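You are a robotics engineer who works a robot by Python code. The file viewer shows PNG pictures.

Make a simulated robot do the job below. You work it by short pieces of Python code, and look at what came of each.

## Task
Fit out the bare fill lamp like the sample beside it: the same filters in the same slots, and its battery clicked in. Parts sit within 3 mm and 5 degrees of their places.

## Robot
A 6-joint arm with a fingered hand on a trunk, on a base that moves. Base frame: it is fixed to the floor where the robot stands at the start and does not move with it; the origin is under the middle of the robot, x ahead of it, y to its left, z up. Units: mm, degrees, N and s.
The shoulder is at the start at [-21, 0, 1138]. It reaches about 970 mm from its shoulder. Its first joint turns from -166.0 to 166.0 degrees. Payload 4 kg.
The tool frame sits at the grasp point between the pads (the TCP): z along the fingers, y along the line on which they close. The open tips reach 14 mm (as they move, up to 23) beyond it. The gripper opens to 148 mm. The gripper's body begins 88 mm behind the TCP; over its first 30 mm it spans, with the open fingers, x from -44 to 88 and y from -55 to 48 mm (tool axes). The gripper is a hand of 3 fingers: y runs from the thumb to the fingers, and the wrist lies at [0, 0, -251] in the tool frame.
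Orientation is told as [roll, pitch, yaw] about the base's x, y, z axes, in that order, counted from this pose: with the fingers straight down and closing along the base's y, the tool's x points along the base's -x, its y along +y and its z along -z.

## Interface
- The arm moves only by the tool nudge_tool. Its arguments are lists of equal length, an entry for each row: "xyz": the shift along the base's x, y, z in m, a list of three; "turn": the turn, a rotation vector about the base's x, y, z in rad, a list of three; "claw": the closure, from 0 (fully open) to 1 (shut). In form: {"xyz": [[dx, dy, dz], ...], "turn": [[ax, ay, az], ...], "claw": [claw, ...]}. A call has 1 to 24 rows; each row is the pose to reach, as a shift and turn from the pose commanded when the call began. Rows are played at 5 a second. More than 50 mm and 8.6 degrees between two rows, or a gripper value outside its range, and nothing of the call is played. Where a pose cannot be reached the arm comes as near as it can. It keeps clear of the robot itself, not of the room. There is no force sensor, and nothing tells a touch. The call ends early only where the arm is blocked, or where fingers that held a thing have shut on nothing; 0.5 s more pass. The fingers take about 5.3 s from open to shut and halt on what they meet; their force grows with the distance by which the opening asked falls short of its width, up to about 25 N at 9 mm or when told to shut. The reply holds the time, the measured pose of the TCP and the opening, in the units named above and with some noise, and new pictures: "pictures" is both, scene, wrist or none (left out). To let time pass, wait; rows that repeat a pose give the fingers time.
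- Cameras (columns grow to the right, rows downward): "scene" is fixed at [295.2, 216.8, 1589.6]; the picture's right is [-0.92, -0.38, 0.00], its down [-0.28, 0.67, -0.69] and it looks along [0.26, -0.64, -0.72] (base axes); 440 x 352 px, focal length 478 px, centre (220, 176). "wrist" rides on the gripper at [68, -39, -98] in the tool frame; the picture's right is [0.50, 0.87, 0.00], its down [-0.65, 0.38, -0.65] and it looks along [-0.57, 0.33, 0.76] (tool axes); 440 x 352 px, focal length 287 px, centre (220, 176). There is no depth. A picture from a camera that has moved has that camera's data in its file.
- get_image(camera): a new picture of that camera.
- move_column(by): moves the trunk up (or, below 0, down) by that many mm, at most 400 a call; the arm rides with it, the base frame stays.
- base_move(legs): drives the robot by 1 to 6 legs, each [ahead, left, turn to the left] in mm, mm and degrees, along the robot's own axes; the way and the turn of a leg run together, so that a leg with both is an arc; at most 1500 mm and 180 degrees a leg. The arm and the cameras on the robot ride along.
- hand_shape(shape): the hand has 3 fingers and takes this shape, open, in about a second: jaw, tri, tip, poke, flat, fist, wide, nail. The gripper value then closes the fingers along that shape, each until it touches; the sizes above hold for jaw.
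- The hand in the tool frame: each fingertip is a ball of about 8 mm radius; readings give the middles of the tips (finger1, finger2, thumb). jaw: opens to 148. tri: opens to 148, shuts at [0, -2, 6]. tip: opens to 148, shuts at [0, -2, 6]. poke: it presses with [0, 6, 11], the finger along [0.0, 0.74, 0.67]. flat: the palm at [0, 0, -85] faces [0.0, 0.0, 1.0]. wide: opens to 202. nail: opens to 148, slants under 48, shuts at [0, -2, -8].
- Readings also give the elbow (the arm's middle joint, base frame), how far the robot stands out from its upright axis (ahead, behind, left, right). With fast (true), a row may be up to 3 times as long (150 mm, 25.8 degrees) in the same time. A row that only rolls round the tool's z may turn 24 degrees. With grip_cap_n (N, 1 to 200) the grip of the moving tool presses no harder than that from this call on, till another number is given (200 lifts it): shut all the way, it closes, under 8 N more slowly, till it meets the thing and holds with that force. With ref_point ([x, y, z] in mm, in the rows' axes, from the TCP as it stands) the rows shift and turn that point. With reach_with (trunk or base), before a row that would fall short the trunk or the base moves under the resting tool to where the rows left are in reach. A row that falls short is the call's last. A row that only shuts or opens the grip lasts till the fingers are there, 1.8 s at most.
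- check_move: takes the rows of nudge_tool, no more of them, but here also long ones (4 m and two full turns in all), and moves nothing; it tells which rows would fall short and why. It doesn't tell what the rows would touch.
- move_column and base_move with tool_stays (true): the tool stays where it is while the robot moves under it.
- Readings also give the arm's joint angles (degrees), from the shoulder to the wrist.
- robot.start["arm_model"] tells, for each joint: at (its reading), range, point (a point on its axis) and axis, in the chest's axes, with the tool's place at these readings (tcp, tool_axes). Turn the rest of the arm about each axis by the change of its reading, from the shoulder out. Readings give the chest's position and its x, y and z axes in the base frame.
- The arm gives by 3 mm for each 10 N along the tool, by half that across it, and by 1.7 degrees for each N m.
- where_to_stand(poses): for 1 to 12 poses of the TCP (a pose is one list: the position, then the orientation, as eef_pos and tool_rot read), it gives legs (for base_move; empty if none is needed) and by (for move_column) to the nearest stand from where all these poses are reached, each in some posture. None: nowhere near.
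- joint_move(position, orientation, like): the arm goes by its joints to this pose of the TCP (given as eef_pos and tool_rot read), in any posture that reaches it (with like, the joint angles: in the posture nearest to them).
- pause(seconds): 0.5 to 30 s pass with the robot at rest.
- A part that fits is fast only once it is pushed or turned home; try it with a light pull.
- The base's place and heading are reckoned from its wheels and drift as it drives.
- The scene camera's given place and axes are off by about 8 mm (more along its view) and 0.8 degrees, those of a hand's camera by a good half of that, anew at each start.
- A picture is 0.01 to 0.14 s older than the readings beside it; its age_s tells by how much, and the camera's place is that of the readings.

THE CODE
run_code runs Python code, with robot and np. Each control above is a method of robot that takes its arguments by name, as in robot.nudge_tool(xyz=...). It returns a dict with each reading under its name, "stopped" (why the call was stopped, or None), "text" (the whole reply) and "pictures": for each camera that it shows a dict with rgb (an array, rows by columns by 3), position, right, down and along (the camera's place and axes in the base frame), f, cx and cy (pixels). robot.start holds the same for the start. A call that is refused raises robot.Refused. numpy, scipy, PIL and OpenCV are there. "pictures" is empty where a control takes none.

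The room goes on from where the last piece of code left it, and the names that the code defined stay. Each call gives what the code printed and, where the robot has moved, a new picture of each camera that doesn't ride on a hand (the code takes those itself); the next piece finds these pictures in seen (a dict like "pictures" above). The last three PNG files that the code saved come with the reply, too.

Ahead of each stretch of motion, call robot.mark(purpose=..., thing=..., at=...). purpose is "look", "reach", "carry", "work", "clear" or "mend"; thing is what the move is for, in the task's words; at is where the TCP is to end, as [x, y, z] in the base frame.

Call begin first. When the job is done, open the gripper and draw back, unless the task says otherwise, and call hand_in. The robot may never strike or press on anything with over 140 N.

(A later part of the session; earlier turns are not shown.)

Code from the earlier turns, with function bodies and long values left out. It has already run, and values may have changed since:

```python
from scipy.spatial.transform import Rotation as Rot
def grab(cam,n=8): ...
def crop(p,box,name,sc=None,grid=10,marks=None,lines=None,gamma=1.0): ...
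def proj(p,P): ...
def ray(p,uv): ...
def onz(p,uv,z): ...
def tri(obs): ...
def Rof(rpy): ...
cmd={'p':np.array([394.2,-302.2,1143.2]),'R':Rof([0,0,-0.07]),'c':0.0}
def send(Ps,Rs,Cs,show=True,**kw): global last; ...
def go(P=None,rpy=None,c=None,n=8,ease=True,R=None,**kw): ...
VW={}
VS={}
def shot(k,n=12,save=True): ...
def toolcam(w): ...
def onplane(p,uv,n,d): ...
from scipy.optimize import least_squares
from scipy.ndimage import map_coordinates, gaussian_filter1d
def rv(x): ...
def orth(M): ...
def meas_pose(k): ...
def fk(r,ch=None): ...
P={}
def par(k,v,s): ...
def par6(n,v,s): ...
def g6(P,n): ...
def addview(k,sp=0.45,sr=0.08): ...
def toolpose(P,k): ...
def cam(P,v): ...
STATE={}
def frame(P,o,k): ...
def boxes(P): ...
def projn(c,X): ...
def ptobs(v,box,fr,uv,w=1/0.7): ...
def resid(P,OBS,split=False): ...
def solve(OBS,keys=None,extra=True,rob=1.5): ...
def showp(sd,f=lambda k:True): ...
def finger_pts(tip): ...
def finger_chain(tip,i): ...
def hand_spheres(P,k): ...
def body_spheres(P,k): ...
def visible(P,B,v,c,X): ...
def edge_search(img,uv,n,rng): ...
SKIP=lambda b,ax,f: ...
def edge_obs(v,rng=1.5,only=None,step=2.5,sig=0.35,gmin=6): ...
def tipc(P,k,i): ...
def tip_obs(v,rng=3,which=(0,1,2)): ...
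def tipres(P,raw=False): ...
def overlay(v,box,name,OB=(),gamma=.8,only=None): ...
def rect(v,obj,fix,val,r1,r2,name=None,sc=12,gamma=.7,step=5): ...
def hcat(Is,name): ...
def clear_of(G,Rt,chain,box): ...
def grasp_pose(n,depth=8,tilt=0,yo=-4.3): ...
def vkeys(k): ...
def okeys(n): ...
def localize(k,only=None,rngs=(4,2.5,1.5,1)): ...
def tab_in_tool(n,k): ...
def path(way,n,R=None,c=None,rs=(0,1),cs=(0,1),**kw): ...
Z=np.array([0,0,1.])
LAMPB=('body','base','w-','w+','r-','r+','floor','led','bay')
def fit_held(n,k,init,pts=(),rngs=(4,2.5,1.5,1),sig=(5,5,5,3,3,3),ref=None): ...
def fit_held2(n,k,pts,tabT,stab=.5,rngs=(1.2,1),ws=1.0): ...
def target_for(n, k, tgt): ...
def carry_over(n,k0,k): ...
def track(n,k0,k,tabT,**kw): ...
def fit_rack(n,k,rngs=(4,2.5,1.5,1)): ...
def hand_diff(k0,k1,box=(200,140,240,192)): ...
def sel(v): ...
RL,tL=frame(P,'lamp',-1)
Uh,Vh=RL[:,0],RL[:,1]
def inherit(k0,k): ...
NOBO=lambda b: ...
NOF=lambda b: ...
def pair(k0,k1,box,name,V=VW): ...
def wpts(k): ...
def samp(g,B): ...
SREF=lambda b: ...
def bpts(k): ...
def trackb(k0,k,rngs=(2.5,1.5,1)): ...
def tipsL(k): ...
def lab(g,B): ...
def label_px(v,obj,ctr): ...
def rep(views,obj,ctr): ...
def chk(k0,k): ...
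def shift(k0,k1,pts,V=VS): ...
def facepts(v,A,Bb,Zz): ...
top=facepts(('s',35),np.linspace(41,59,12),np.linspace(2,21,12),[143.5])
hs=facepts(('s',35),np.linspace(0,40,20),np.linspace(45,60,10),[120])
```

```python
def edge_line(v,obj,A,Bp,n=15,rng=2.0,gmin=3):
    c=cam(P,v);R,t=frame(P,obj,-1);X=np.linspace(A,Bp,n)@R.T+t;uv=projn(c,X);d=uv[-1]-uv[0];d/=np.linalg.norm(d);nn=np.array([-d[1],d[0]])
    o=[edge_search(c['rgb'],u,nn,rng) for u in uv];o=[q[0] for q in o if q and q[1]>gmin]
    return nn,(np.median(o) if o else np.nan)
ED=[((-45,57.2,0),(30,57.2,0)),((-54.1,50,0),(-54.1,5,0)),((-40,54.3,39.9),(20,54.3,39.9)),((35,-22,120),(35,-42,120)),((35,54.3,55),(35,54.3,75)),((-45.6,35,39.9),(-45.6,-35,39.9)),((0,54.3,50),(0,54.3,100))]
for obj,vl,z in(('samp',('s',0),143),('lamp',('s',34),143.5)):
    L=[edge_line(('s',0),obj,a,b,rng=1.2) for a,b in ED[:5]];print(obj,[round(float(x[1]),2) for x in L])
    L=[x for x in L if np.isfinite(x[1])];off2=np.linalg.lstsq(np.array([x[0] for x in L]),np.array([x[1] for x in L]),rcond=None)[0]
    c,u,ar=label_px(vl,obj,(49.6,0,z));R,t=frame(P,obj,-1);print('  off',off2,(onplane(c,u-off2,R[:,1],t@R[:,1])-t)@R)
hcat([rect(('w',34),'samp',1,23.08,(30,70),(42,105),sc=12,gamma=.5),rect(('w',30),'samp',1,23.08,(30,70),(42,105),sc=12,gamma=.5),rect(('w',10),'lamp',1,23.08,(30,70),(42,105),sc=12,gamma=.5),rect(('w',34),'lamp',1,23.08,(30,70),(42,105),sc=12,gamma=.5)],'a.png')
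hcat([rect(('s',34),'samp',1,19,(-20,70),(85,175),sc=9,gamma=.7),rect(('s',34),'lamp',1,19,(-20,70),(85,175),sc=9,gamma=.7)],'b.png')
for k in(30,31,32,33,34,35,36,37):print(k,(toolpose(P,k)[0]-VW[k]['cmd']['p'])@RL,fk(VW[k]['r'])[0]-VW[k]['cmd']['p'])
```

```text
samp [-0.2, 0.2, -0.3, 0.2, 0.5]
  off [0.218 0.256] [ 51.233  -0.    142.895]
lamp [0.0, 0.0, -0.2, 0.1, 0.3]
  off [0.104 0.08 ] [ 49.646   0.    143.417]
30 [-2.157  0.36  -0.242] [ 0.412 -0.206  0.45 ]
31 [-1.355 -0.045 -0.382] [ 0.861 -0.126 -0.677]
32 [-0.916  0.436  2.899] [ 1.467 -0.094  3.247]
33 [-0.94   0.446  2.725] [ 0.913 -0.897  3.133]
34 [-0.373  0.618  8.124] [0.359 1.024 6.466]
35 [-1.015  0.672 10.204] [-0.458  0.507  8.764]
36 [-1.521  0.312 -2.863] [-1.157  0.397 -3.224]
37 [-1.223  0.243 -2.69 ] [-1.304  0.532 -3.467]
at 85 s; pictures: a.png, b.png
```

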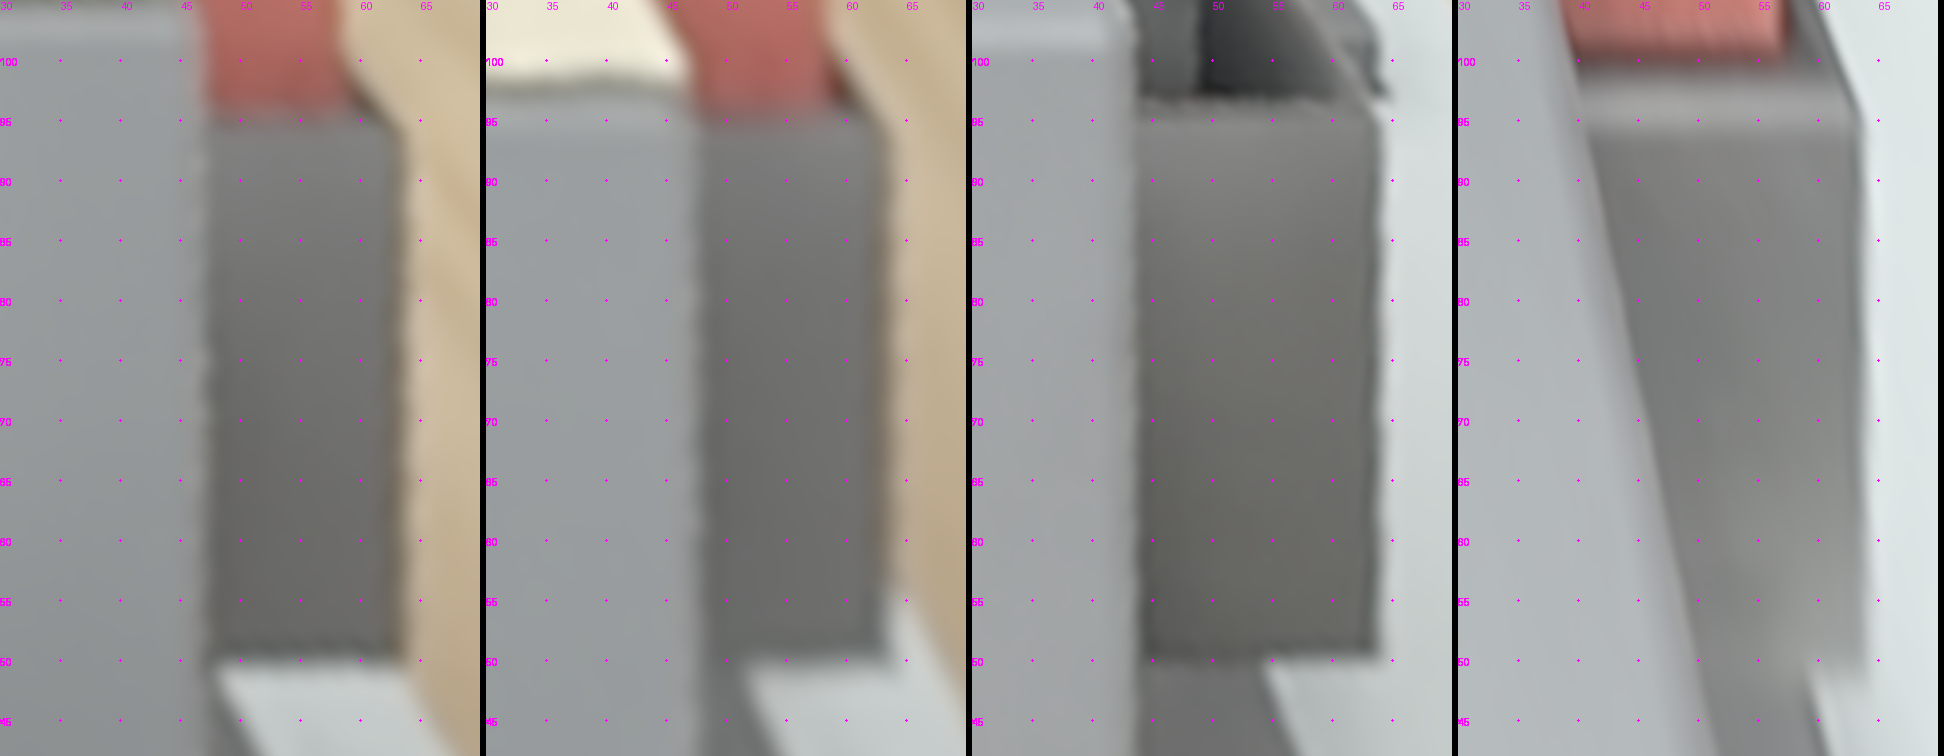

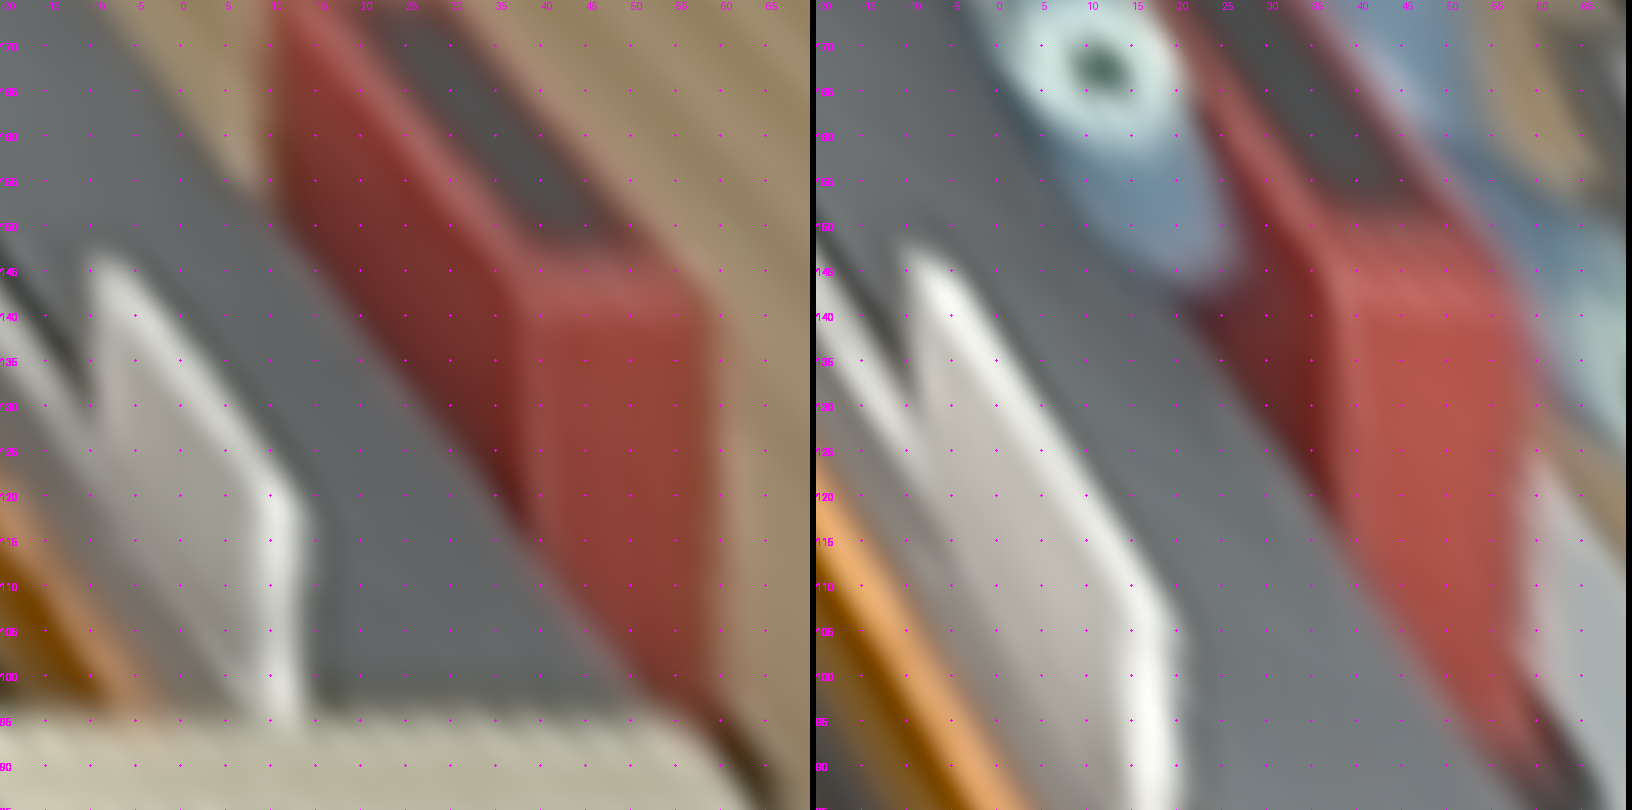

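```python
Pu=np.array([656.3,-292.7,VW[31]['cmd']['p'][2]-1.0])
robot.mark(purpose='mend',thing='battery',at=Pu.tolist())
r=go(Pu,n=8)
for a,b in zip(okeys('hbat37'),(49.6,0,57,0,0,0)):par(a,b,3)
STATE[('bat',37)]=('lamp','hbat37')
E=trackb(37,38);print((toolpose(P,38)[0]-cmd['p'])@RL)
overlay(('w',38),(130,20,300,250),'a.png',E,gamma=.7);crop(VW[38],(190,30,270,100),'c.png',gamma=.5,grid=5)
```

```text
cmd [ 656.3  -292.7   987.49] [ -2.735  -3.147 -94.188] 1.0
clock: 87.5
eef_pos: [655.7, -292.2, 988.3]
tool_rot: [-2.8, -3.0, -94.1]
opening: 27.2
shape: jaw
fingertips: [[2.0, 7.7, 2.8], [-9.0, 6.5, 0.9], [-0.3, -25.0, 5.4]]
joint angles: [22.9, 34.7, 0.0, 82.3, -1.3, 58.5, -17.9]
elbow: [384.5, -155.5, 1398.3]
joints allow a turn about the tool's z of: [190.0, -150.0]
trunk travel left (down, up): [-286.0, 31.0]
robot x, y, heading: [148.4, -57.8, -0.2]
stands out: [576.0, 269.0, 361.0, 289.0]
chest position: [97.9, -59.6, 1141.5]
chest axes: [[0.9929, 0.0011, -0.1188], [-0.0011, 1.0, 0.0], [0.1188, 0.0001, 0.9929]]
n 130 median px 0.203 rms 0.537
n 126 median px 0.201 rms 0.427
n 125 median px 0.216 rms 0.359
n 122 median px 0.185 rms 0.296
v38.x=-0.27(0.13), v38.y=-0.23(0.18), v38.z=-0.02(0.26), v38.rx=0.11(0.07), v38.ry=-0.18(0.06), v38.rz=0.10(0.03)
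expected (array([50.235, -0.181, 96.059]), array([ 0.117, -0.03 ,  0.043]))
n 130 median px 0.169 rms 0.493
n 139 median px 0.171 rms 0.423
n 135 median px 0.138 rms 0.219
hbat38.x=50.15(0.11), hbat38.y=1.92(0.14), hbat38.z=96.38(0.36), hbat38.rx=1.79(0.24), hbat38.ry=0.30(0.14), hbat38.rz=-0.90(0.28)
bottom corners [ 49.856 -17.064  95.788] [50.453 20.903 96.974] grip pt [-2.886 -9.032  7.408]
[-1.165 -0.01   1.093]
at 87 s; pictures: scene, a.png, c.png
```

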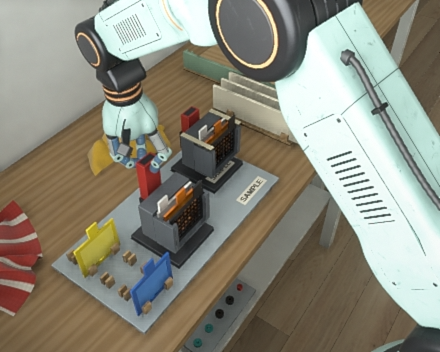

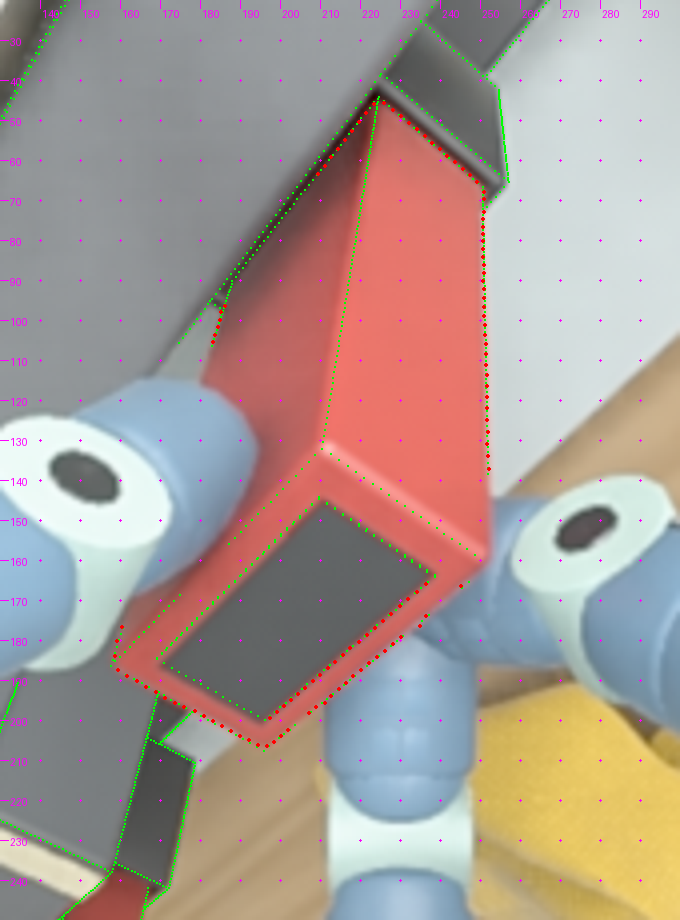

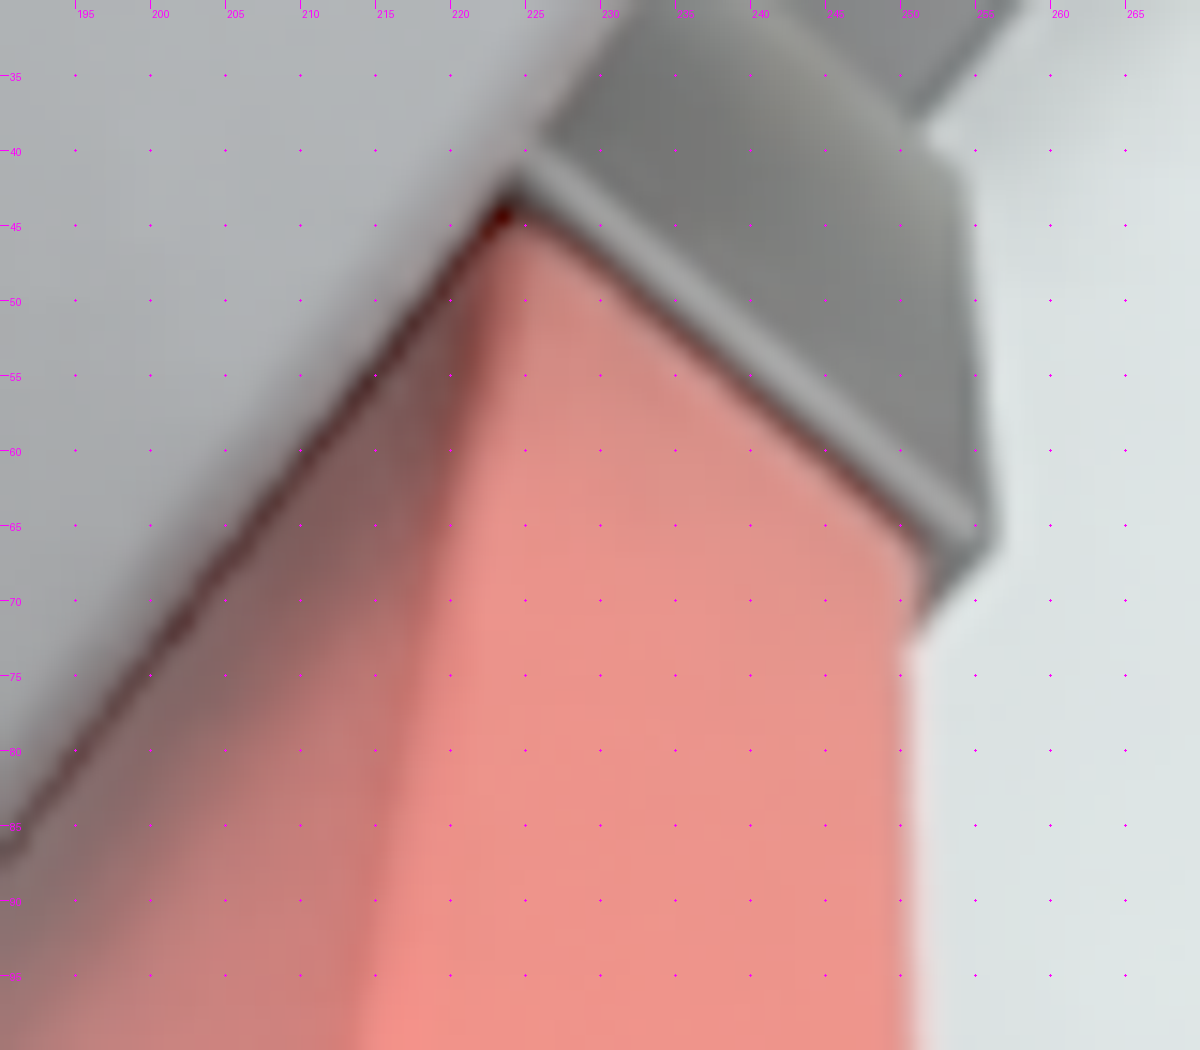

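```python
Pn,Rn=target_for('bat',38,[49.6,0,60]);p0=cmd['p'].copy();Rc=cmd['R'];dr=Rot.from_matrix(Rn@Rc.T).as_rotvec(degrees=True);print(Pn)
sx=[.6,1,1,1,1,1,1,1,1];sz=[.01,.04,.11,.23,.39,.57,.75,.9,1]
robot.mark(purpose='work',thing='battery',at=[656,-292.5,945.5])
r=send([np.r_[(p0+(Pn-p0)*a)[:2],p0[2]+(Pn[2]-p0[2])*b] for a,b in zip(sx,sz)],[rv(dr*a)@Rc for a in sx],[1]*9,show=False)
print(r['eef_pos'],cmd['p'],r['chest axes'][0],r['fingertips'],r['stopped'])
if not r['stopped'] and r['eef_pos'][2]-cmd['p'][2]<6.5:
    r=go(np.r_[cmd['p'][:2],932.5],n=8)
    chk(38,39)
    print('vs first seat',shift(35,39,top),shift(35,39,hs))
    pair(35,39,(150,60,280,220),'a.png')
```

```text
[ 655.449 -291.754  951.043]
[655.2, -292.6, 954.1] [ 655.449 -291.754  951.043] [0.993, 0.0011, -0.1184] [[0.6, 7.9, 3.7], [-9.2, 6.3, 0.5], [-0.3, -25.0, 5.4]] None
cmd [ 655.449 -291.754  932.5  ] [ -2.712  -4.963 -93.293] 1.0
clock: 91.4
eef_pos: [655.2, -291.8, 944.5]
tool_rot: [-2.8, -5.1, -93.4]
opening: 28.6
shape: jaw
fingertips: [[0.6, 7.9, 3.7], [-9.2, 6.3, 0.5], [-0.4, -23.7, 4.1]]
joint angles: [21.8, 38.0, 0.0, 84.5, -4.0, 52.5, -15.6]
elbow: [400.5, -153.5, 1380.7]
joints allow a turn about the tool's z of: [180.0, -150.0]
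trunk travel left (down, up): [-286.0, 31.0]
robot x, y, heading: [148.4, -57.8, -0.2]
stands out: [576.0, 270.0, 362.0, 287.0]
chest position: [97.3, -58.7, 1141.4]
chest axes: [[0.9931, 0.0011, -0.1169], [-0.0011, 1.0, -0.0006], [0.1169, 0.0007, 0.9931]]
n 110 median px 0.299 rms 0.54
n 112 median px 0.265 rms 0.427
n 111 median px 0.207 rms 0.403
n 105 median px 0.224 rms 0.258
v39.x=-0.46(0.09), v39.y=0.57(0.21), v39.z=0.89(0.24), v39.rx=0.06(0.08), v39.ry=-0.12(0.07), v39.rz=-0.01(0.04)
hand-cmd [-1.095  0.73  12.11 ]
[ 33.771   0.963 131.561]
   ('s', 39) area 238 [ 49.324  -0.    143.829]
   ('w', 39) area 395 [ 49.831   0.    143.481]
lamp tri [ 50.362  -0.961 142.398]
vs first seat [-0.179 -0.043  0.986  1.485] [-0.095  0.005  0.992  1.381]
at 91 s; pictures: scene, a.png
```

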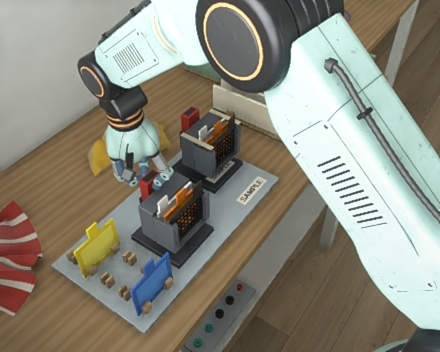

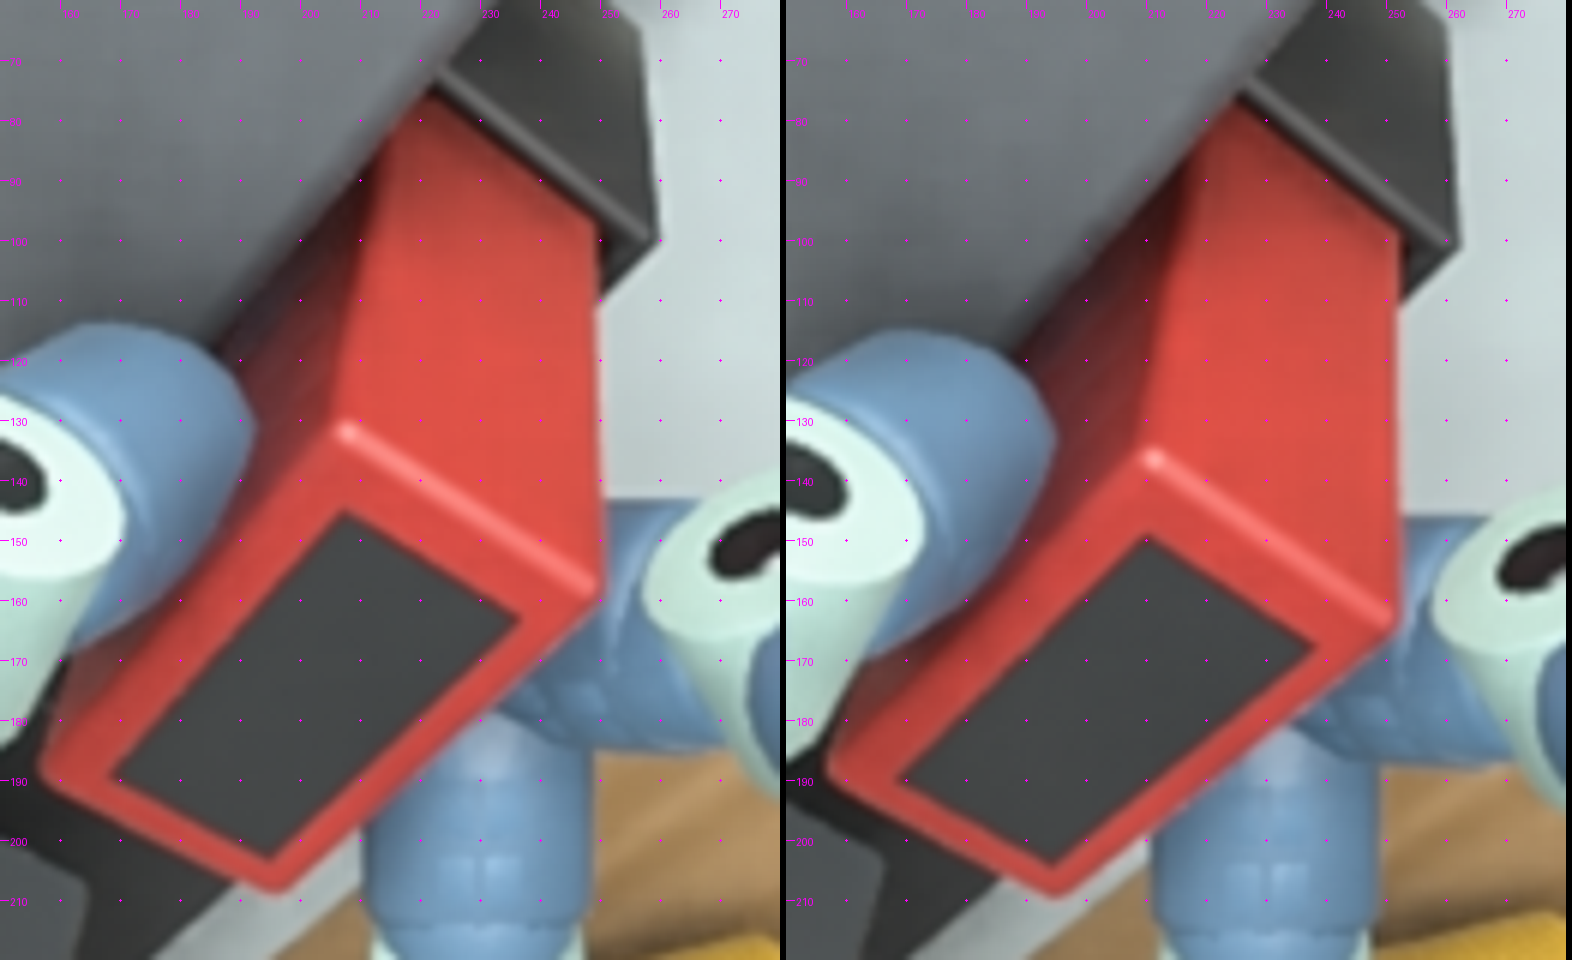

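```python
go(np.r_[cmd['p'][:2],947.8],n=6)
chk(39,40)
print('battery',shift(39,40,top),'housing',shift(39,40,hs))
```

```text
cmd [ 655.449 -291.754  947.8  ] [ -2.712  -4.963 -93.293] 1.0
clock: 92.7
eef_pos: [654.6, -291.3, 946.8]
tool_rot: [-3.0, -4.7, -93.4]
opening: 27.7
shape: jaw
fingertips: [[0.6, 7.9, 3.7], [-8.7, 7.1, 1.5], [-0.4, -23.7, 4.1]]
joint angles: [21.9, 37.5, 0.0, 84.8, -3.6, 52.8, -16.0]
elbow: [398.8, -155.3, 1381.3]
joints allow a turn about the tool's z of: [180.0, -150.0]
trunk travel left (down, up): [-286.0, 31.0]
robot x, y, heading: [148.4, -57.8, -0.2]
stands out: [576.0, 269.0, 361.0, 287.0]
chest position: [99.1, -59.1, 1141.1]
chest axes: [[0.9929, 0.0012, -0.1192], [-0.0011, 1.0, 0.0001], [0.1192, 0.0, 0.9929]]
n 115 median px 0.221 rms 0.582
n 116 median px 0.203 rms 0.354
n 116 median px 0.198 rms 0.353
n 113 median px 0.195 rms 0.303
v40.x=-0.74(0.09), v40.y=0.68(0.19), v40.z=-0.02(0.23), v40.rx=0.08(0.09), v40.ry=-0.02(0.07), v40.rz=-0.08(0.04)
hand-cmd [-1.39   1.128 -1.43 ]
[ 33.387   1.313 133.41 ]
   ('s', 40) area 234 [ 49.132  -0.    143.763]
   ('w', 40) area 399 [ 49.789  -0.    143.522]
lamp tri [ 50.477  -1.257 141.982]
battery [ 0.092 -0.035  1.058 -2.718] housing [ 0.048 -0.016  0.996  0.698]
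at 93 s; pictures: scene
```

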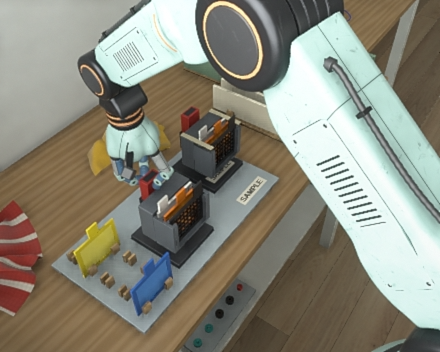

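```python
p0=cmd['p']-1.8*Z;Pe=p0+125*Z-35*Uh+25*Vh
robot.mark(purpose='clear',thing='battery',at=Pe.tolist())
r=send([p0,p0],[cmd['R']]*2,[1,.64],show=False);print(r['opening'],r['fingertips'])
assert r['opening']>44
path([p0+25*Z,p0+60*Z-5*Uh+4*Vh,Pe],11,R=Rof([0,0,-95]),rs=(.25,1),c=.4,cs=(.3,1))
shot(41);addview(41,.7,.12);inherit(40,41);localize(41,only=lambda b:b in LAMPB+('Sbase',))
rep([('s',41),('w',41)],'lamp',(49.6,0,143.5));rep([('s',41),('w',41)],'samp',(49.6,0,143.5))
for n,a in(('black',-36),('orange',-22),('white',-8),('bat',49.6)):
    h='h%s41'%n;STATE[(n,41)]=('lamp',h);par6(h,[a,0,44 if n!='bat' else 53.8,0,0,0],[2,2,3,2,2,2])
overlay(('w',41),(110,0,300,160),'a.png',gamma=.7)
for n in('black','orange','white','bat'):
    for rng in(1.8,1):
        E=sum([edge_obs((c,41),rng,only=lambda b:b in(n,n+'T'),gmin=3) for c in'sw'],[]);sd=solve(E,okeys('h%s41'%n),extra=False)
    showp(sd)
crop(VS[41],(60,90,290,330),'b.png',gamma=.8,grid=0)
```

```text
53.8 [[30.0, 18.4, 6.8], [-28.8, 17.0, 6.4], [0.1, -34.9, 5.5]]
cmd [ 626.778 -259.693 1071.   ] [  0.   0. -95.] 0.4
clock: 96.8
eef_pos: [626.6, -258.6, 1070.7]
tool_rot: [-0.1, -0.2, -94.7]
opening: 88.2
shape: jaw
fingertips: [[45.3, 26.0, 5.5], [-45.0, 26.1, 6.0], [-0.9, -51.6, 6.6]]
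joint angles: [22.9, 22.4, 0.0, 88.9, 2.8, 62.5, -19.3]
elbow: [331.7, -127.0, 1447.3]
joints allow a turn about the tool's z of: [190.0, -150.0]
trunk travel left (down, up): [-286.0, 31.0]
robot x, y, heading: [148.4, -57.8, -0.2]
stands out: [532.0, 269.0, 361.0, 276.0]
chest position: [98.8, -58.8, 1141.3]
chest axes: [[0.9929, 0.0011, -0.1187], [-0.0011, 1.0, -0.0001], [0.1187, 0.0002, 0.9929]]
n 238 median px 0.19 rms 0.952
n 231 median px 0.186 rms 0.615
n 222 median px 0.18 rms 0.447
n 213 median px 0.138 rms 0.248
v41.x=0.56(0.22), v41.y=-0.34(0.23), v41.z=-0.34(0.28), v41.rx=-0.02(0.06), v41.ry=-0.07(0.06), v41.rz=-0.02(0.05)
   ('s', 41) area 281 [ 49.717   0.    143.54 ]
   ('w', 41) area 360 [ 50.175   0.    143.573]
lamp tri [ 50.461  -0.523 142.598]
   ('s', 41) area 261 [ 50.205  -0.    142.751]
   ('w', 41) area 305 [ 50.154   0.    143.105]
samp tri [ 49.923   0.381 143.269]
n 87 median px 0.316 rms 0.6
n 84 median px 0.215 rms 0.394
hblack41.x=-36.93(0.19), hblack41.y=-0.66(1.27), hblack41.z=44.68(0.67), hblack41.rx=0.22(0.86), hblack41.ry=1.32(0.14), hblack41.rz=-0.07(0.25)
n 77 median px 0.12 rms 0.359
n 48 median px 0.069 rms 0.142
horange41.x=-20.91(0.74), horange41.y=-0.11(1.37), horange41.z=42.68(0.71), horange41.rx=0.65(0.87), horange41.ry=0.02(0.44), horange41.rz=0.16(0.30)
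n 70 median px 0.098 rms 0.426
n 53 median px 0.076 rms 0.151
hwhite41.x=-6.62(0.64), hwhite41.y=-0.16(1.16), hwhite41.z=42.68(0.62), hwhite41.rx=0.25(0.64), hwhite41.ry=-0.06(0.41), hwhite41.rz=0.06(0.25)
n 65 median px 0.098 rms 0.216
n 66 median px 0.101 rms 0.223
hbat41.x=50.38(1.08), hbat41.y=0.43(1.22), hbat41.z=53.37(1.16), hbat41.rx=0.77(0.92), hbat41.ry=-0.05(0.74), hbat41.rz=-0.28(0.60)
at 97 s; pictures: scene, w.png, a.png, b.png
```

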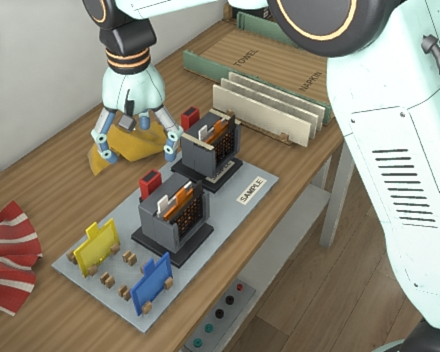

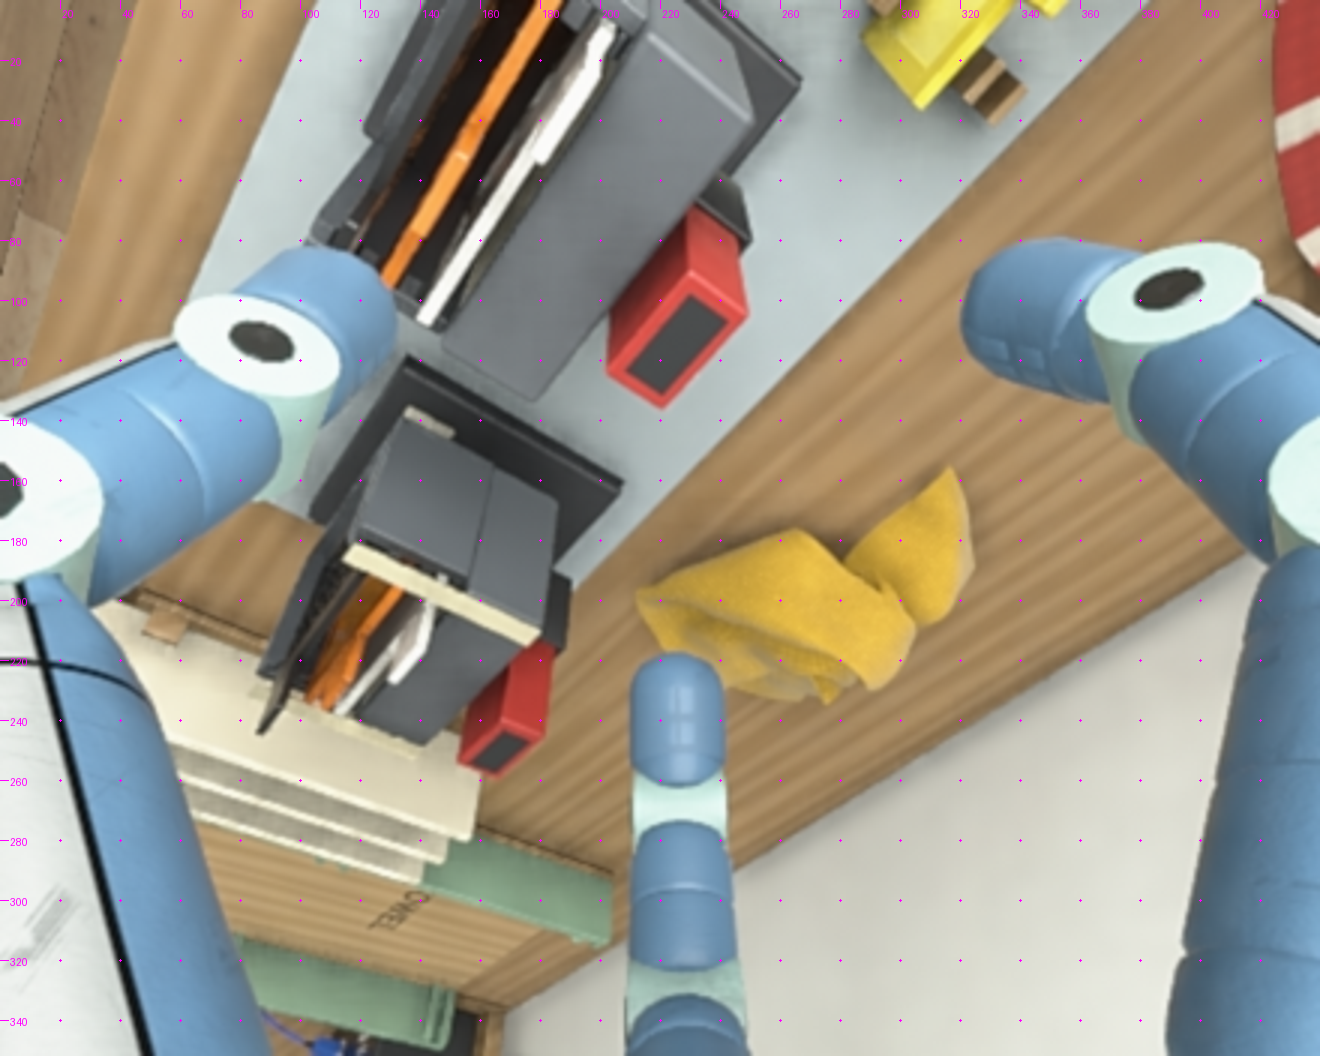

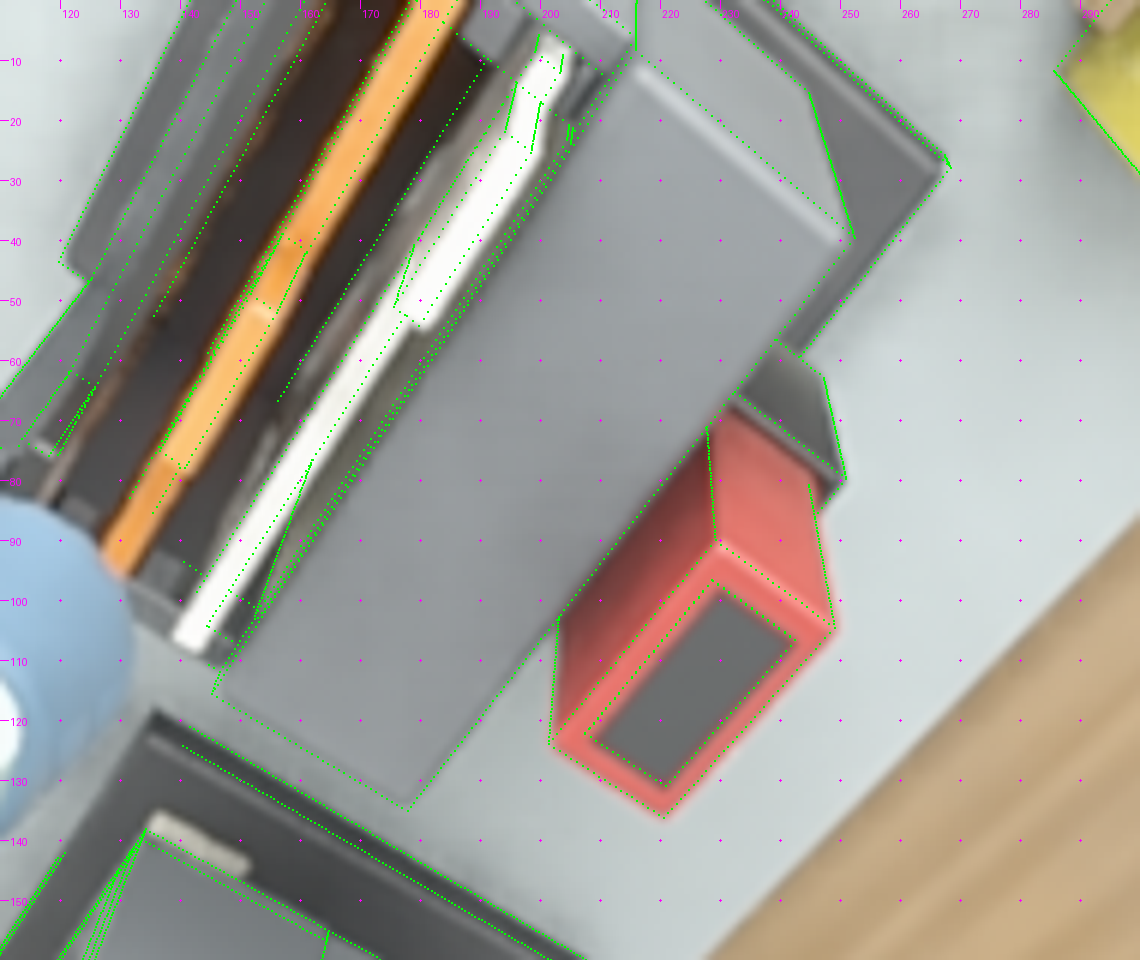

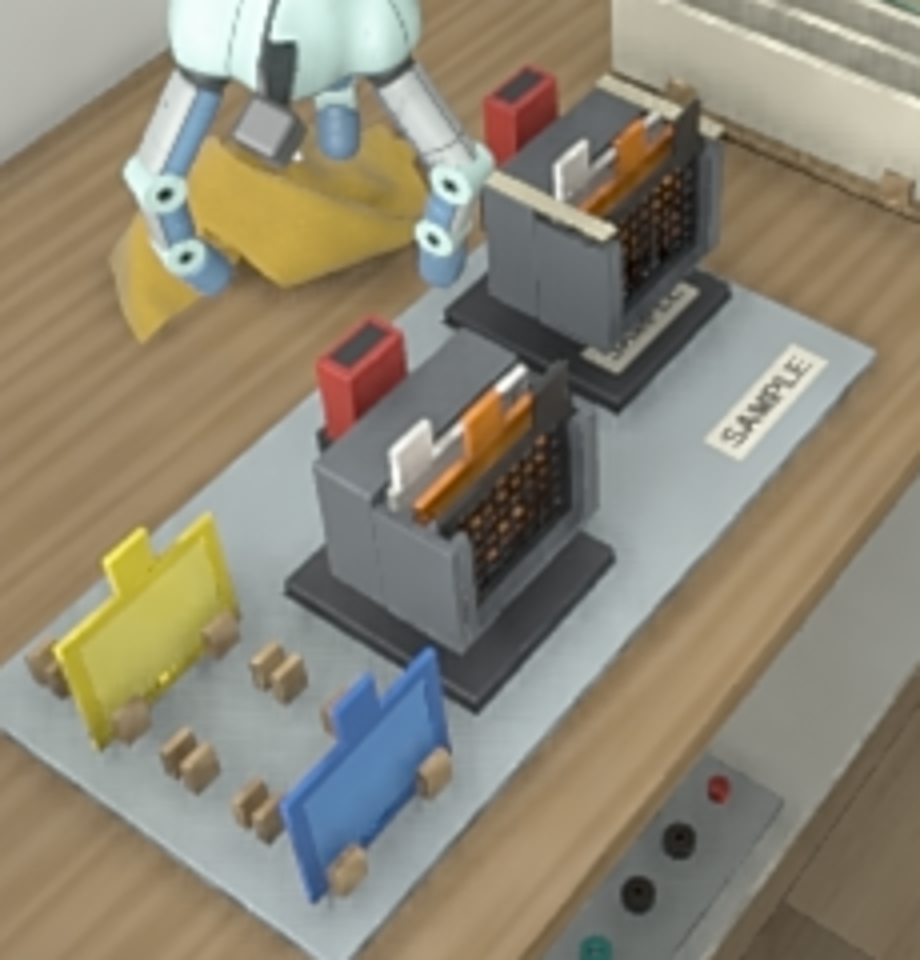

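Request:
hand_in()

```text
Handed in.
```

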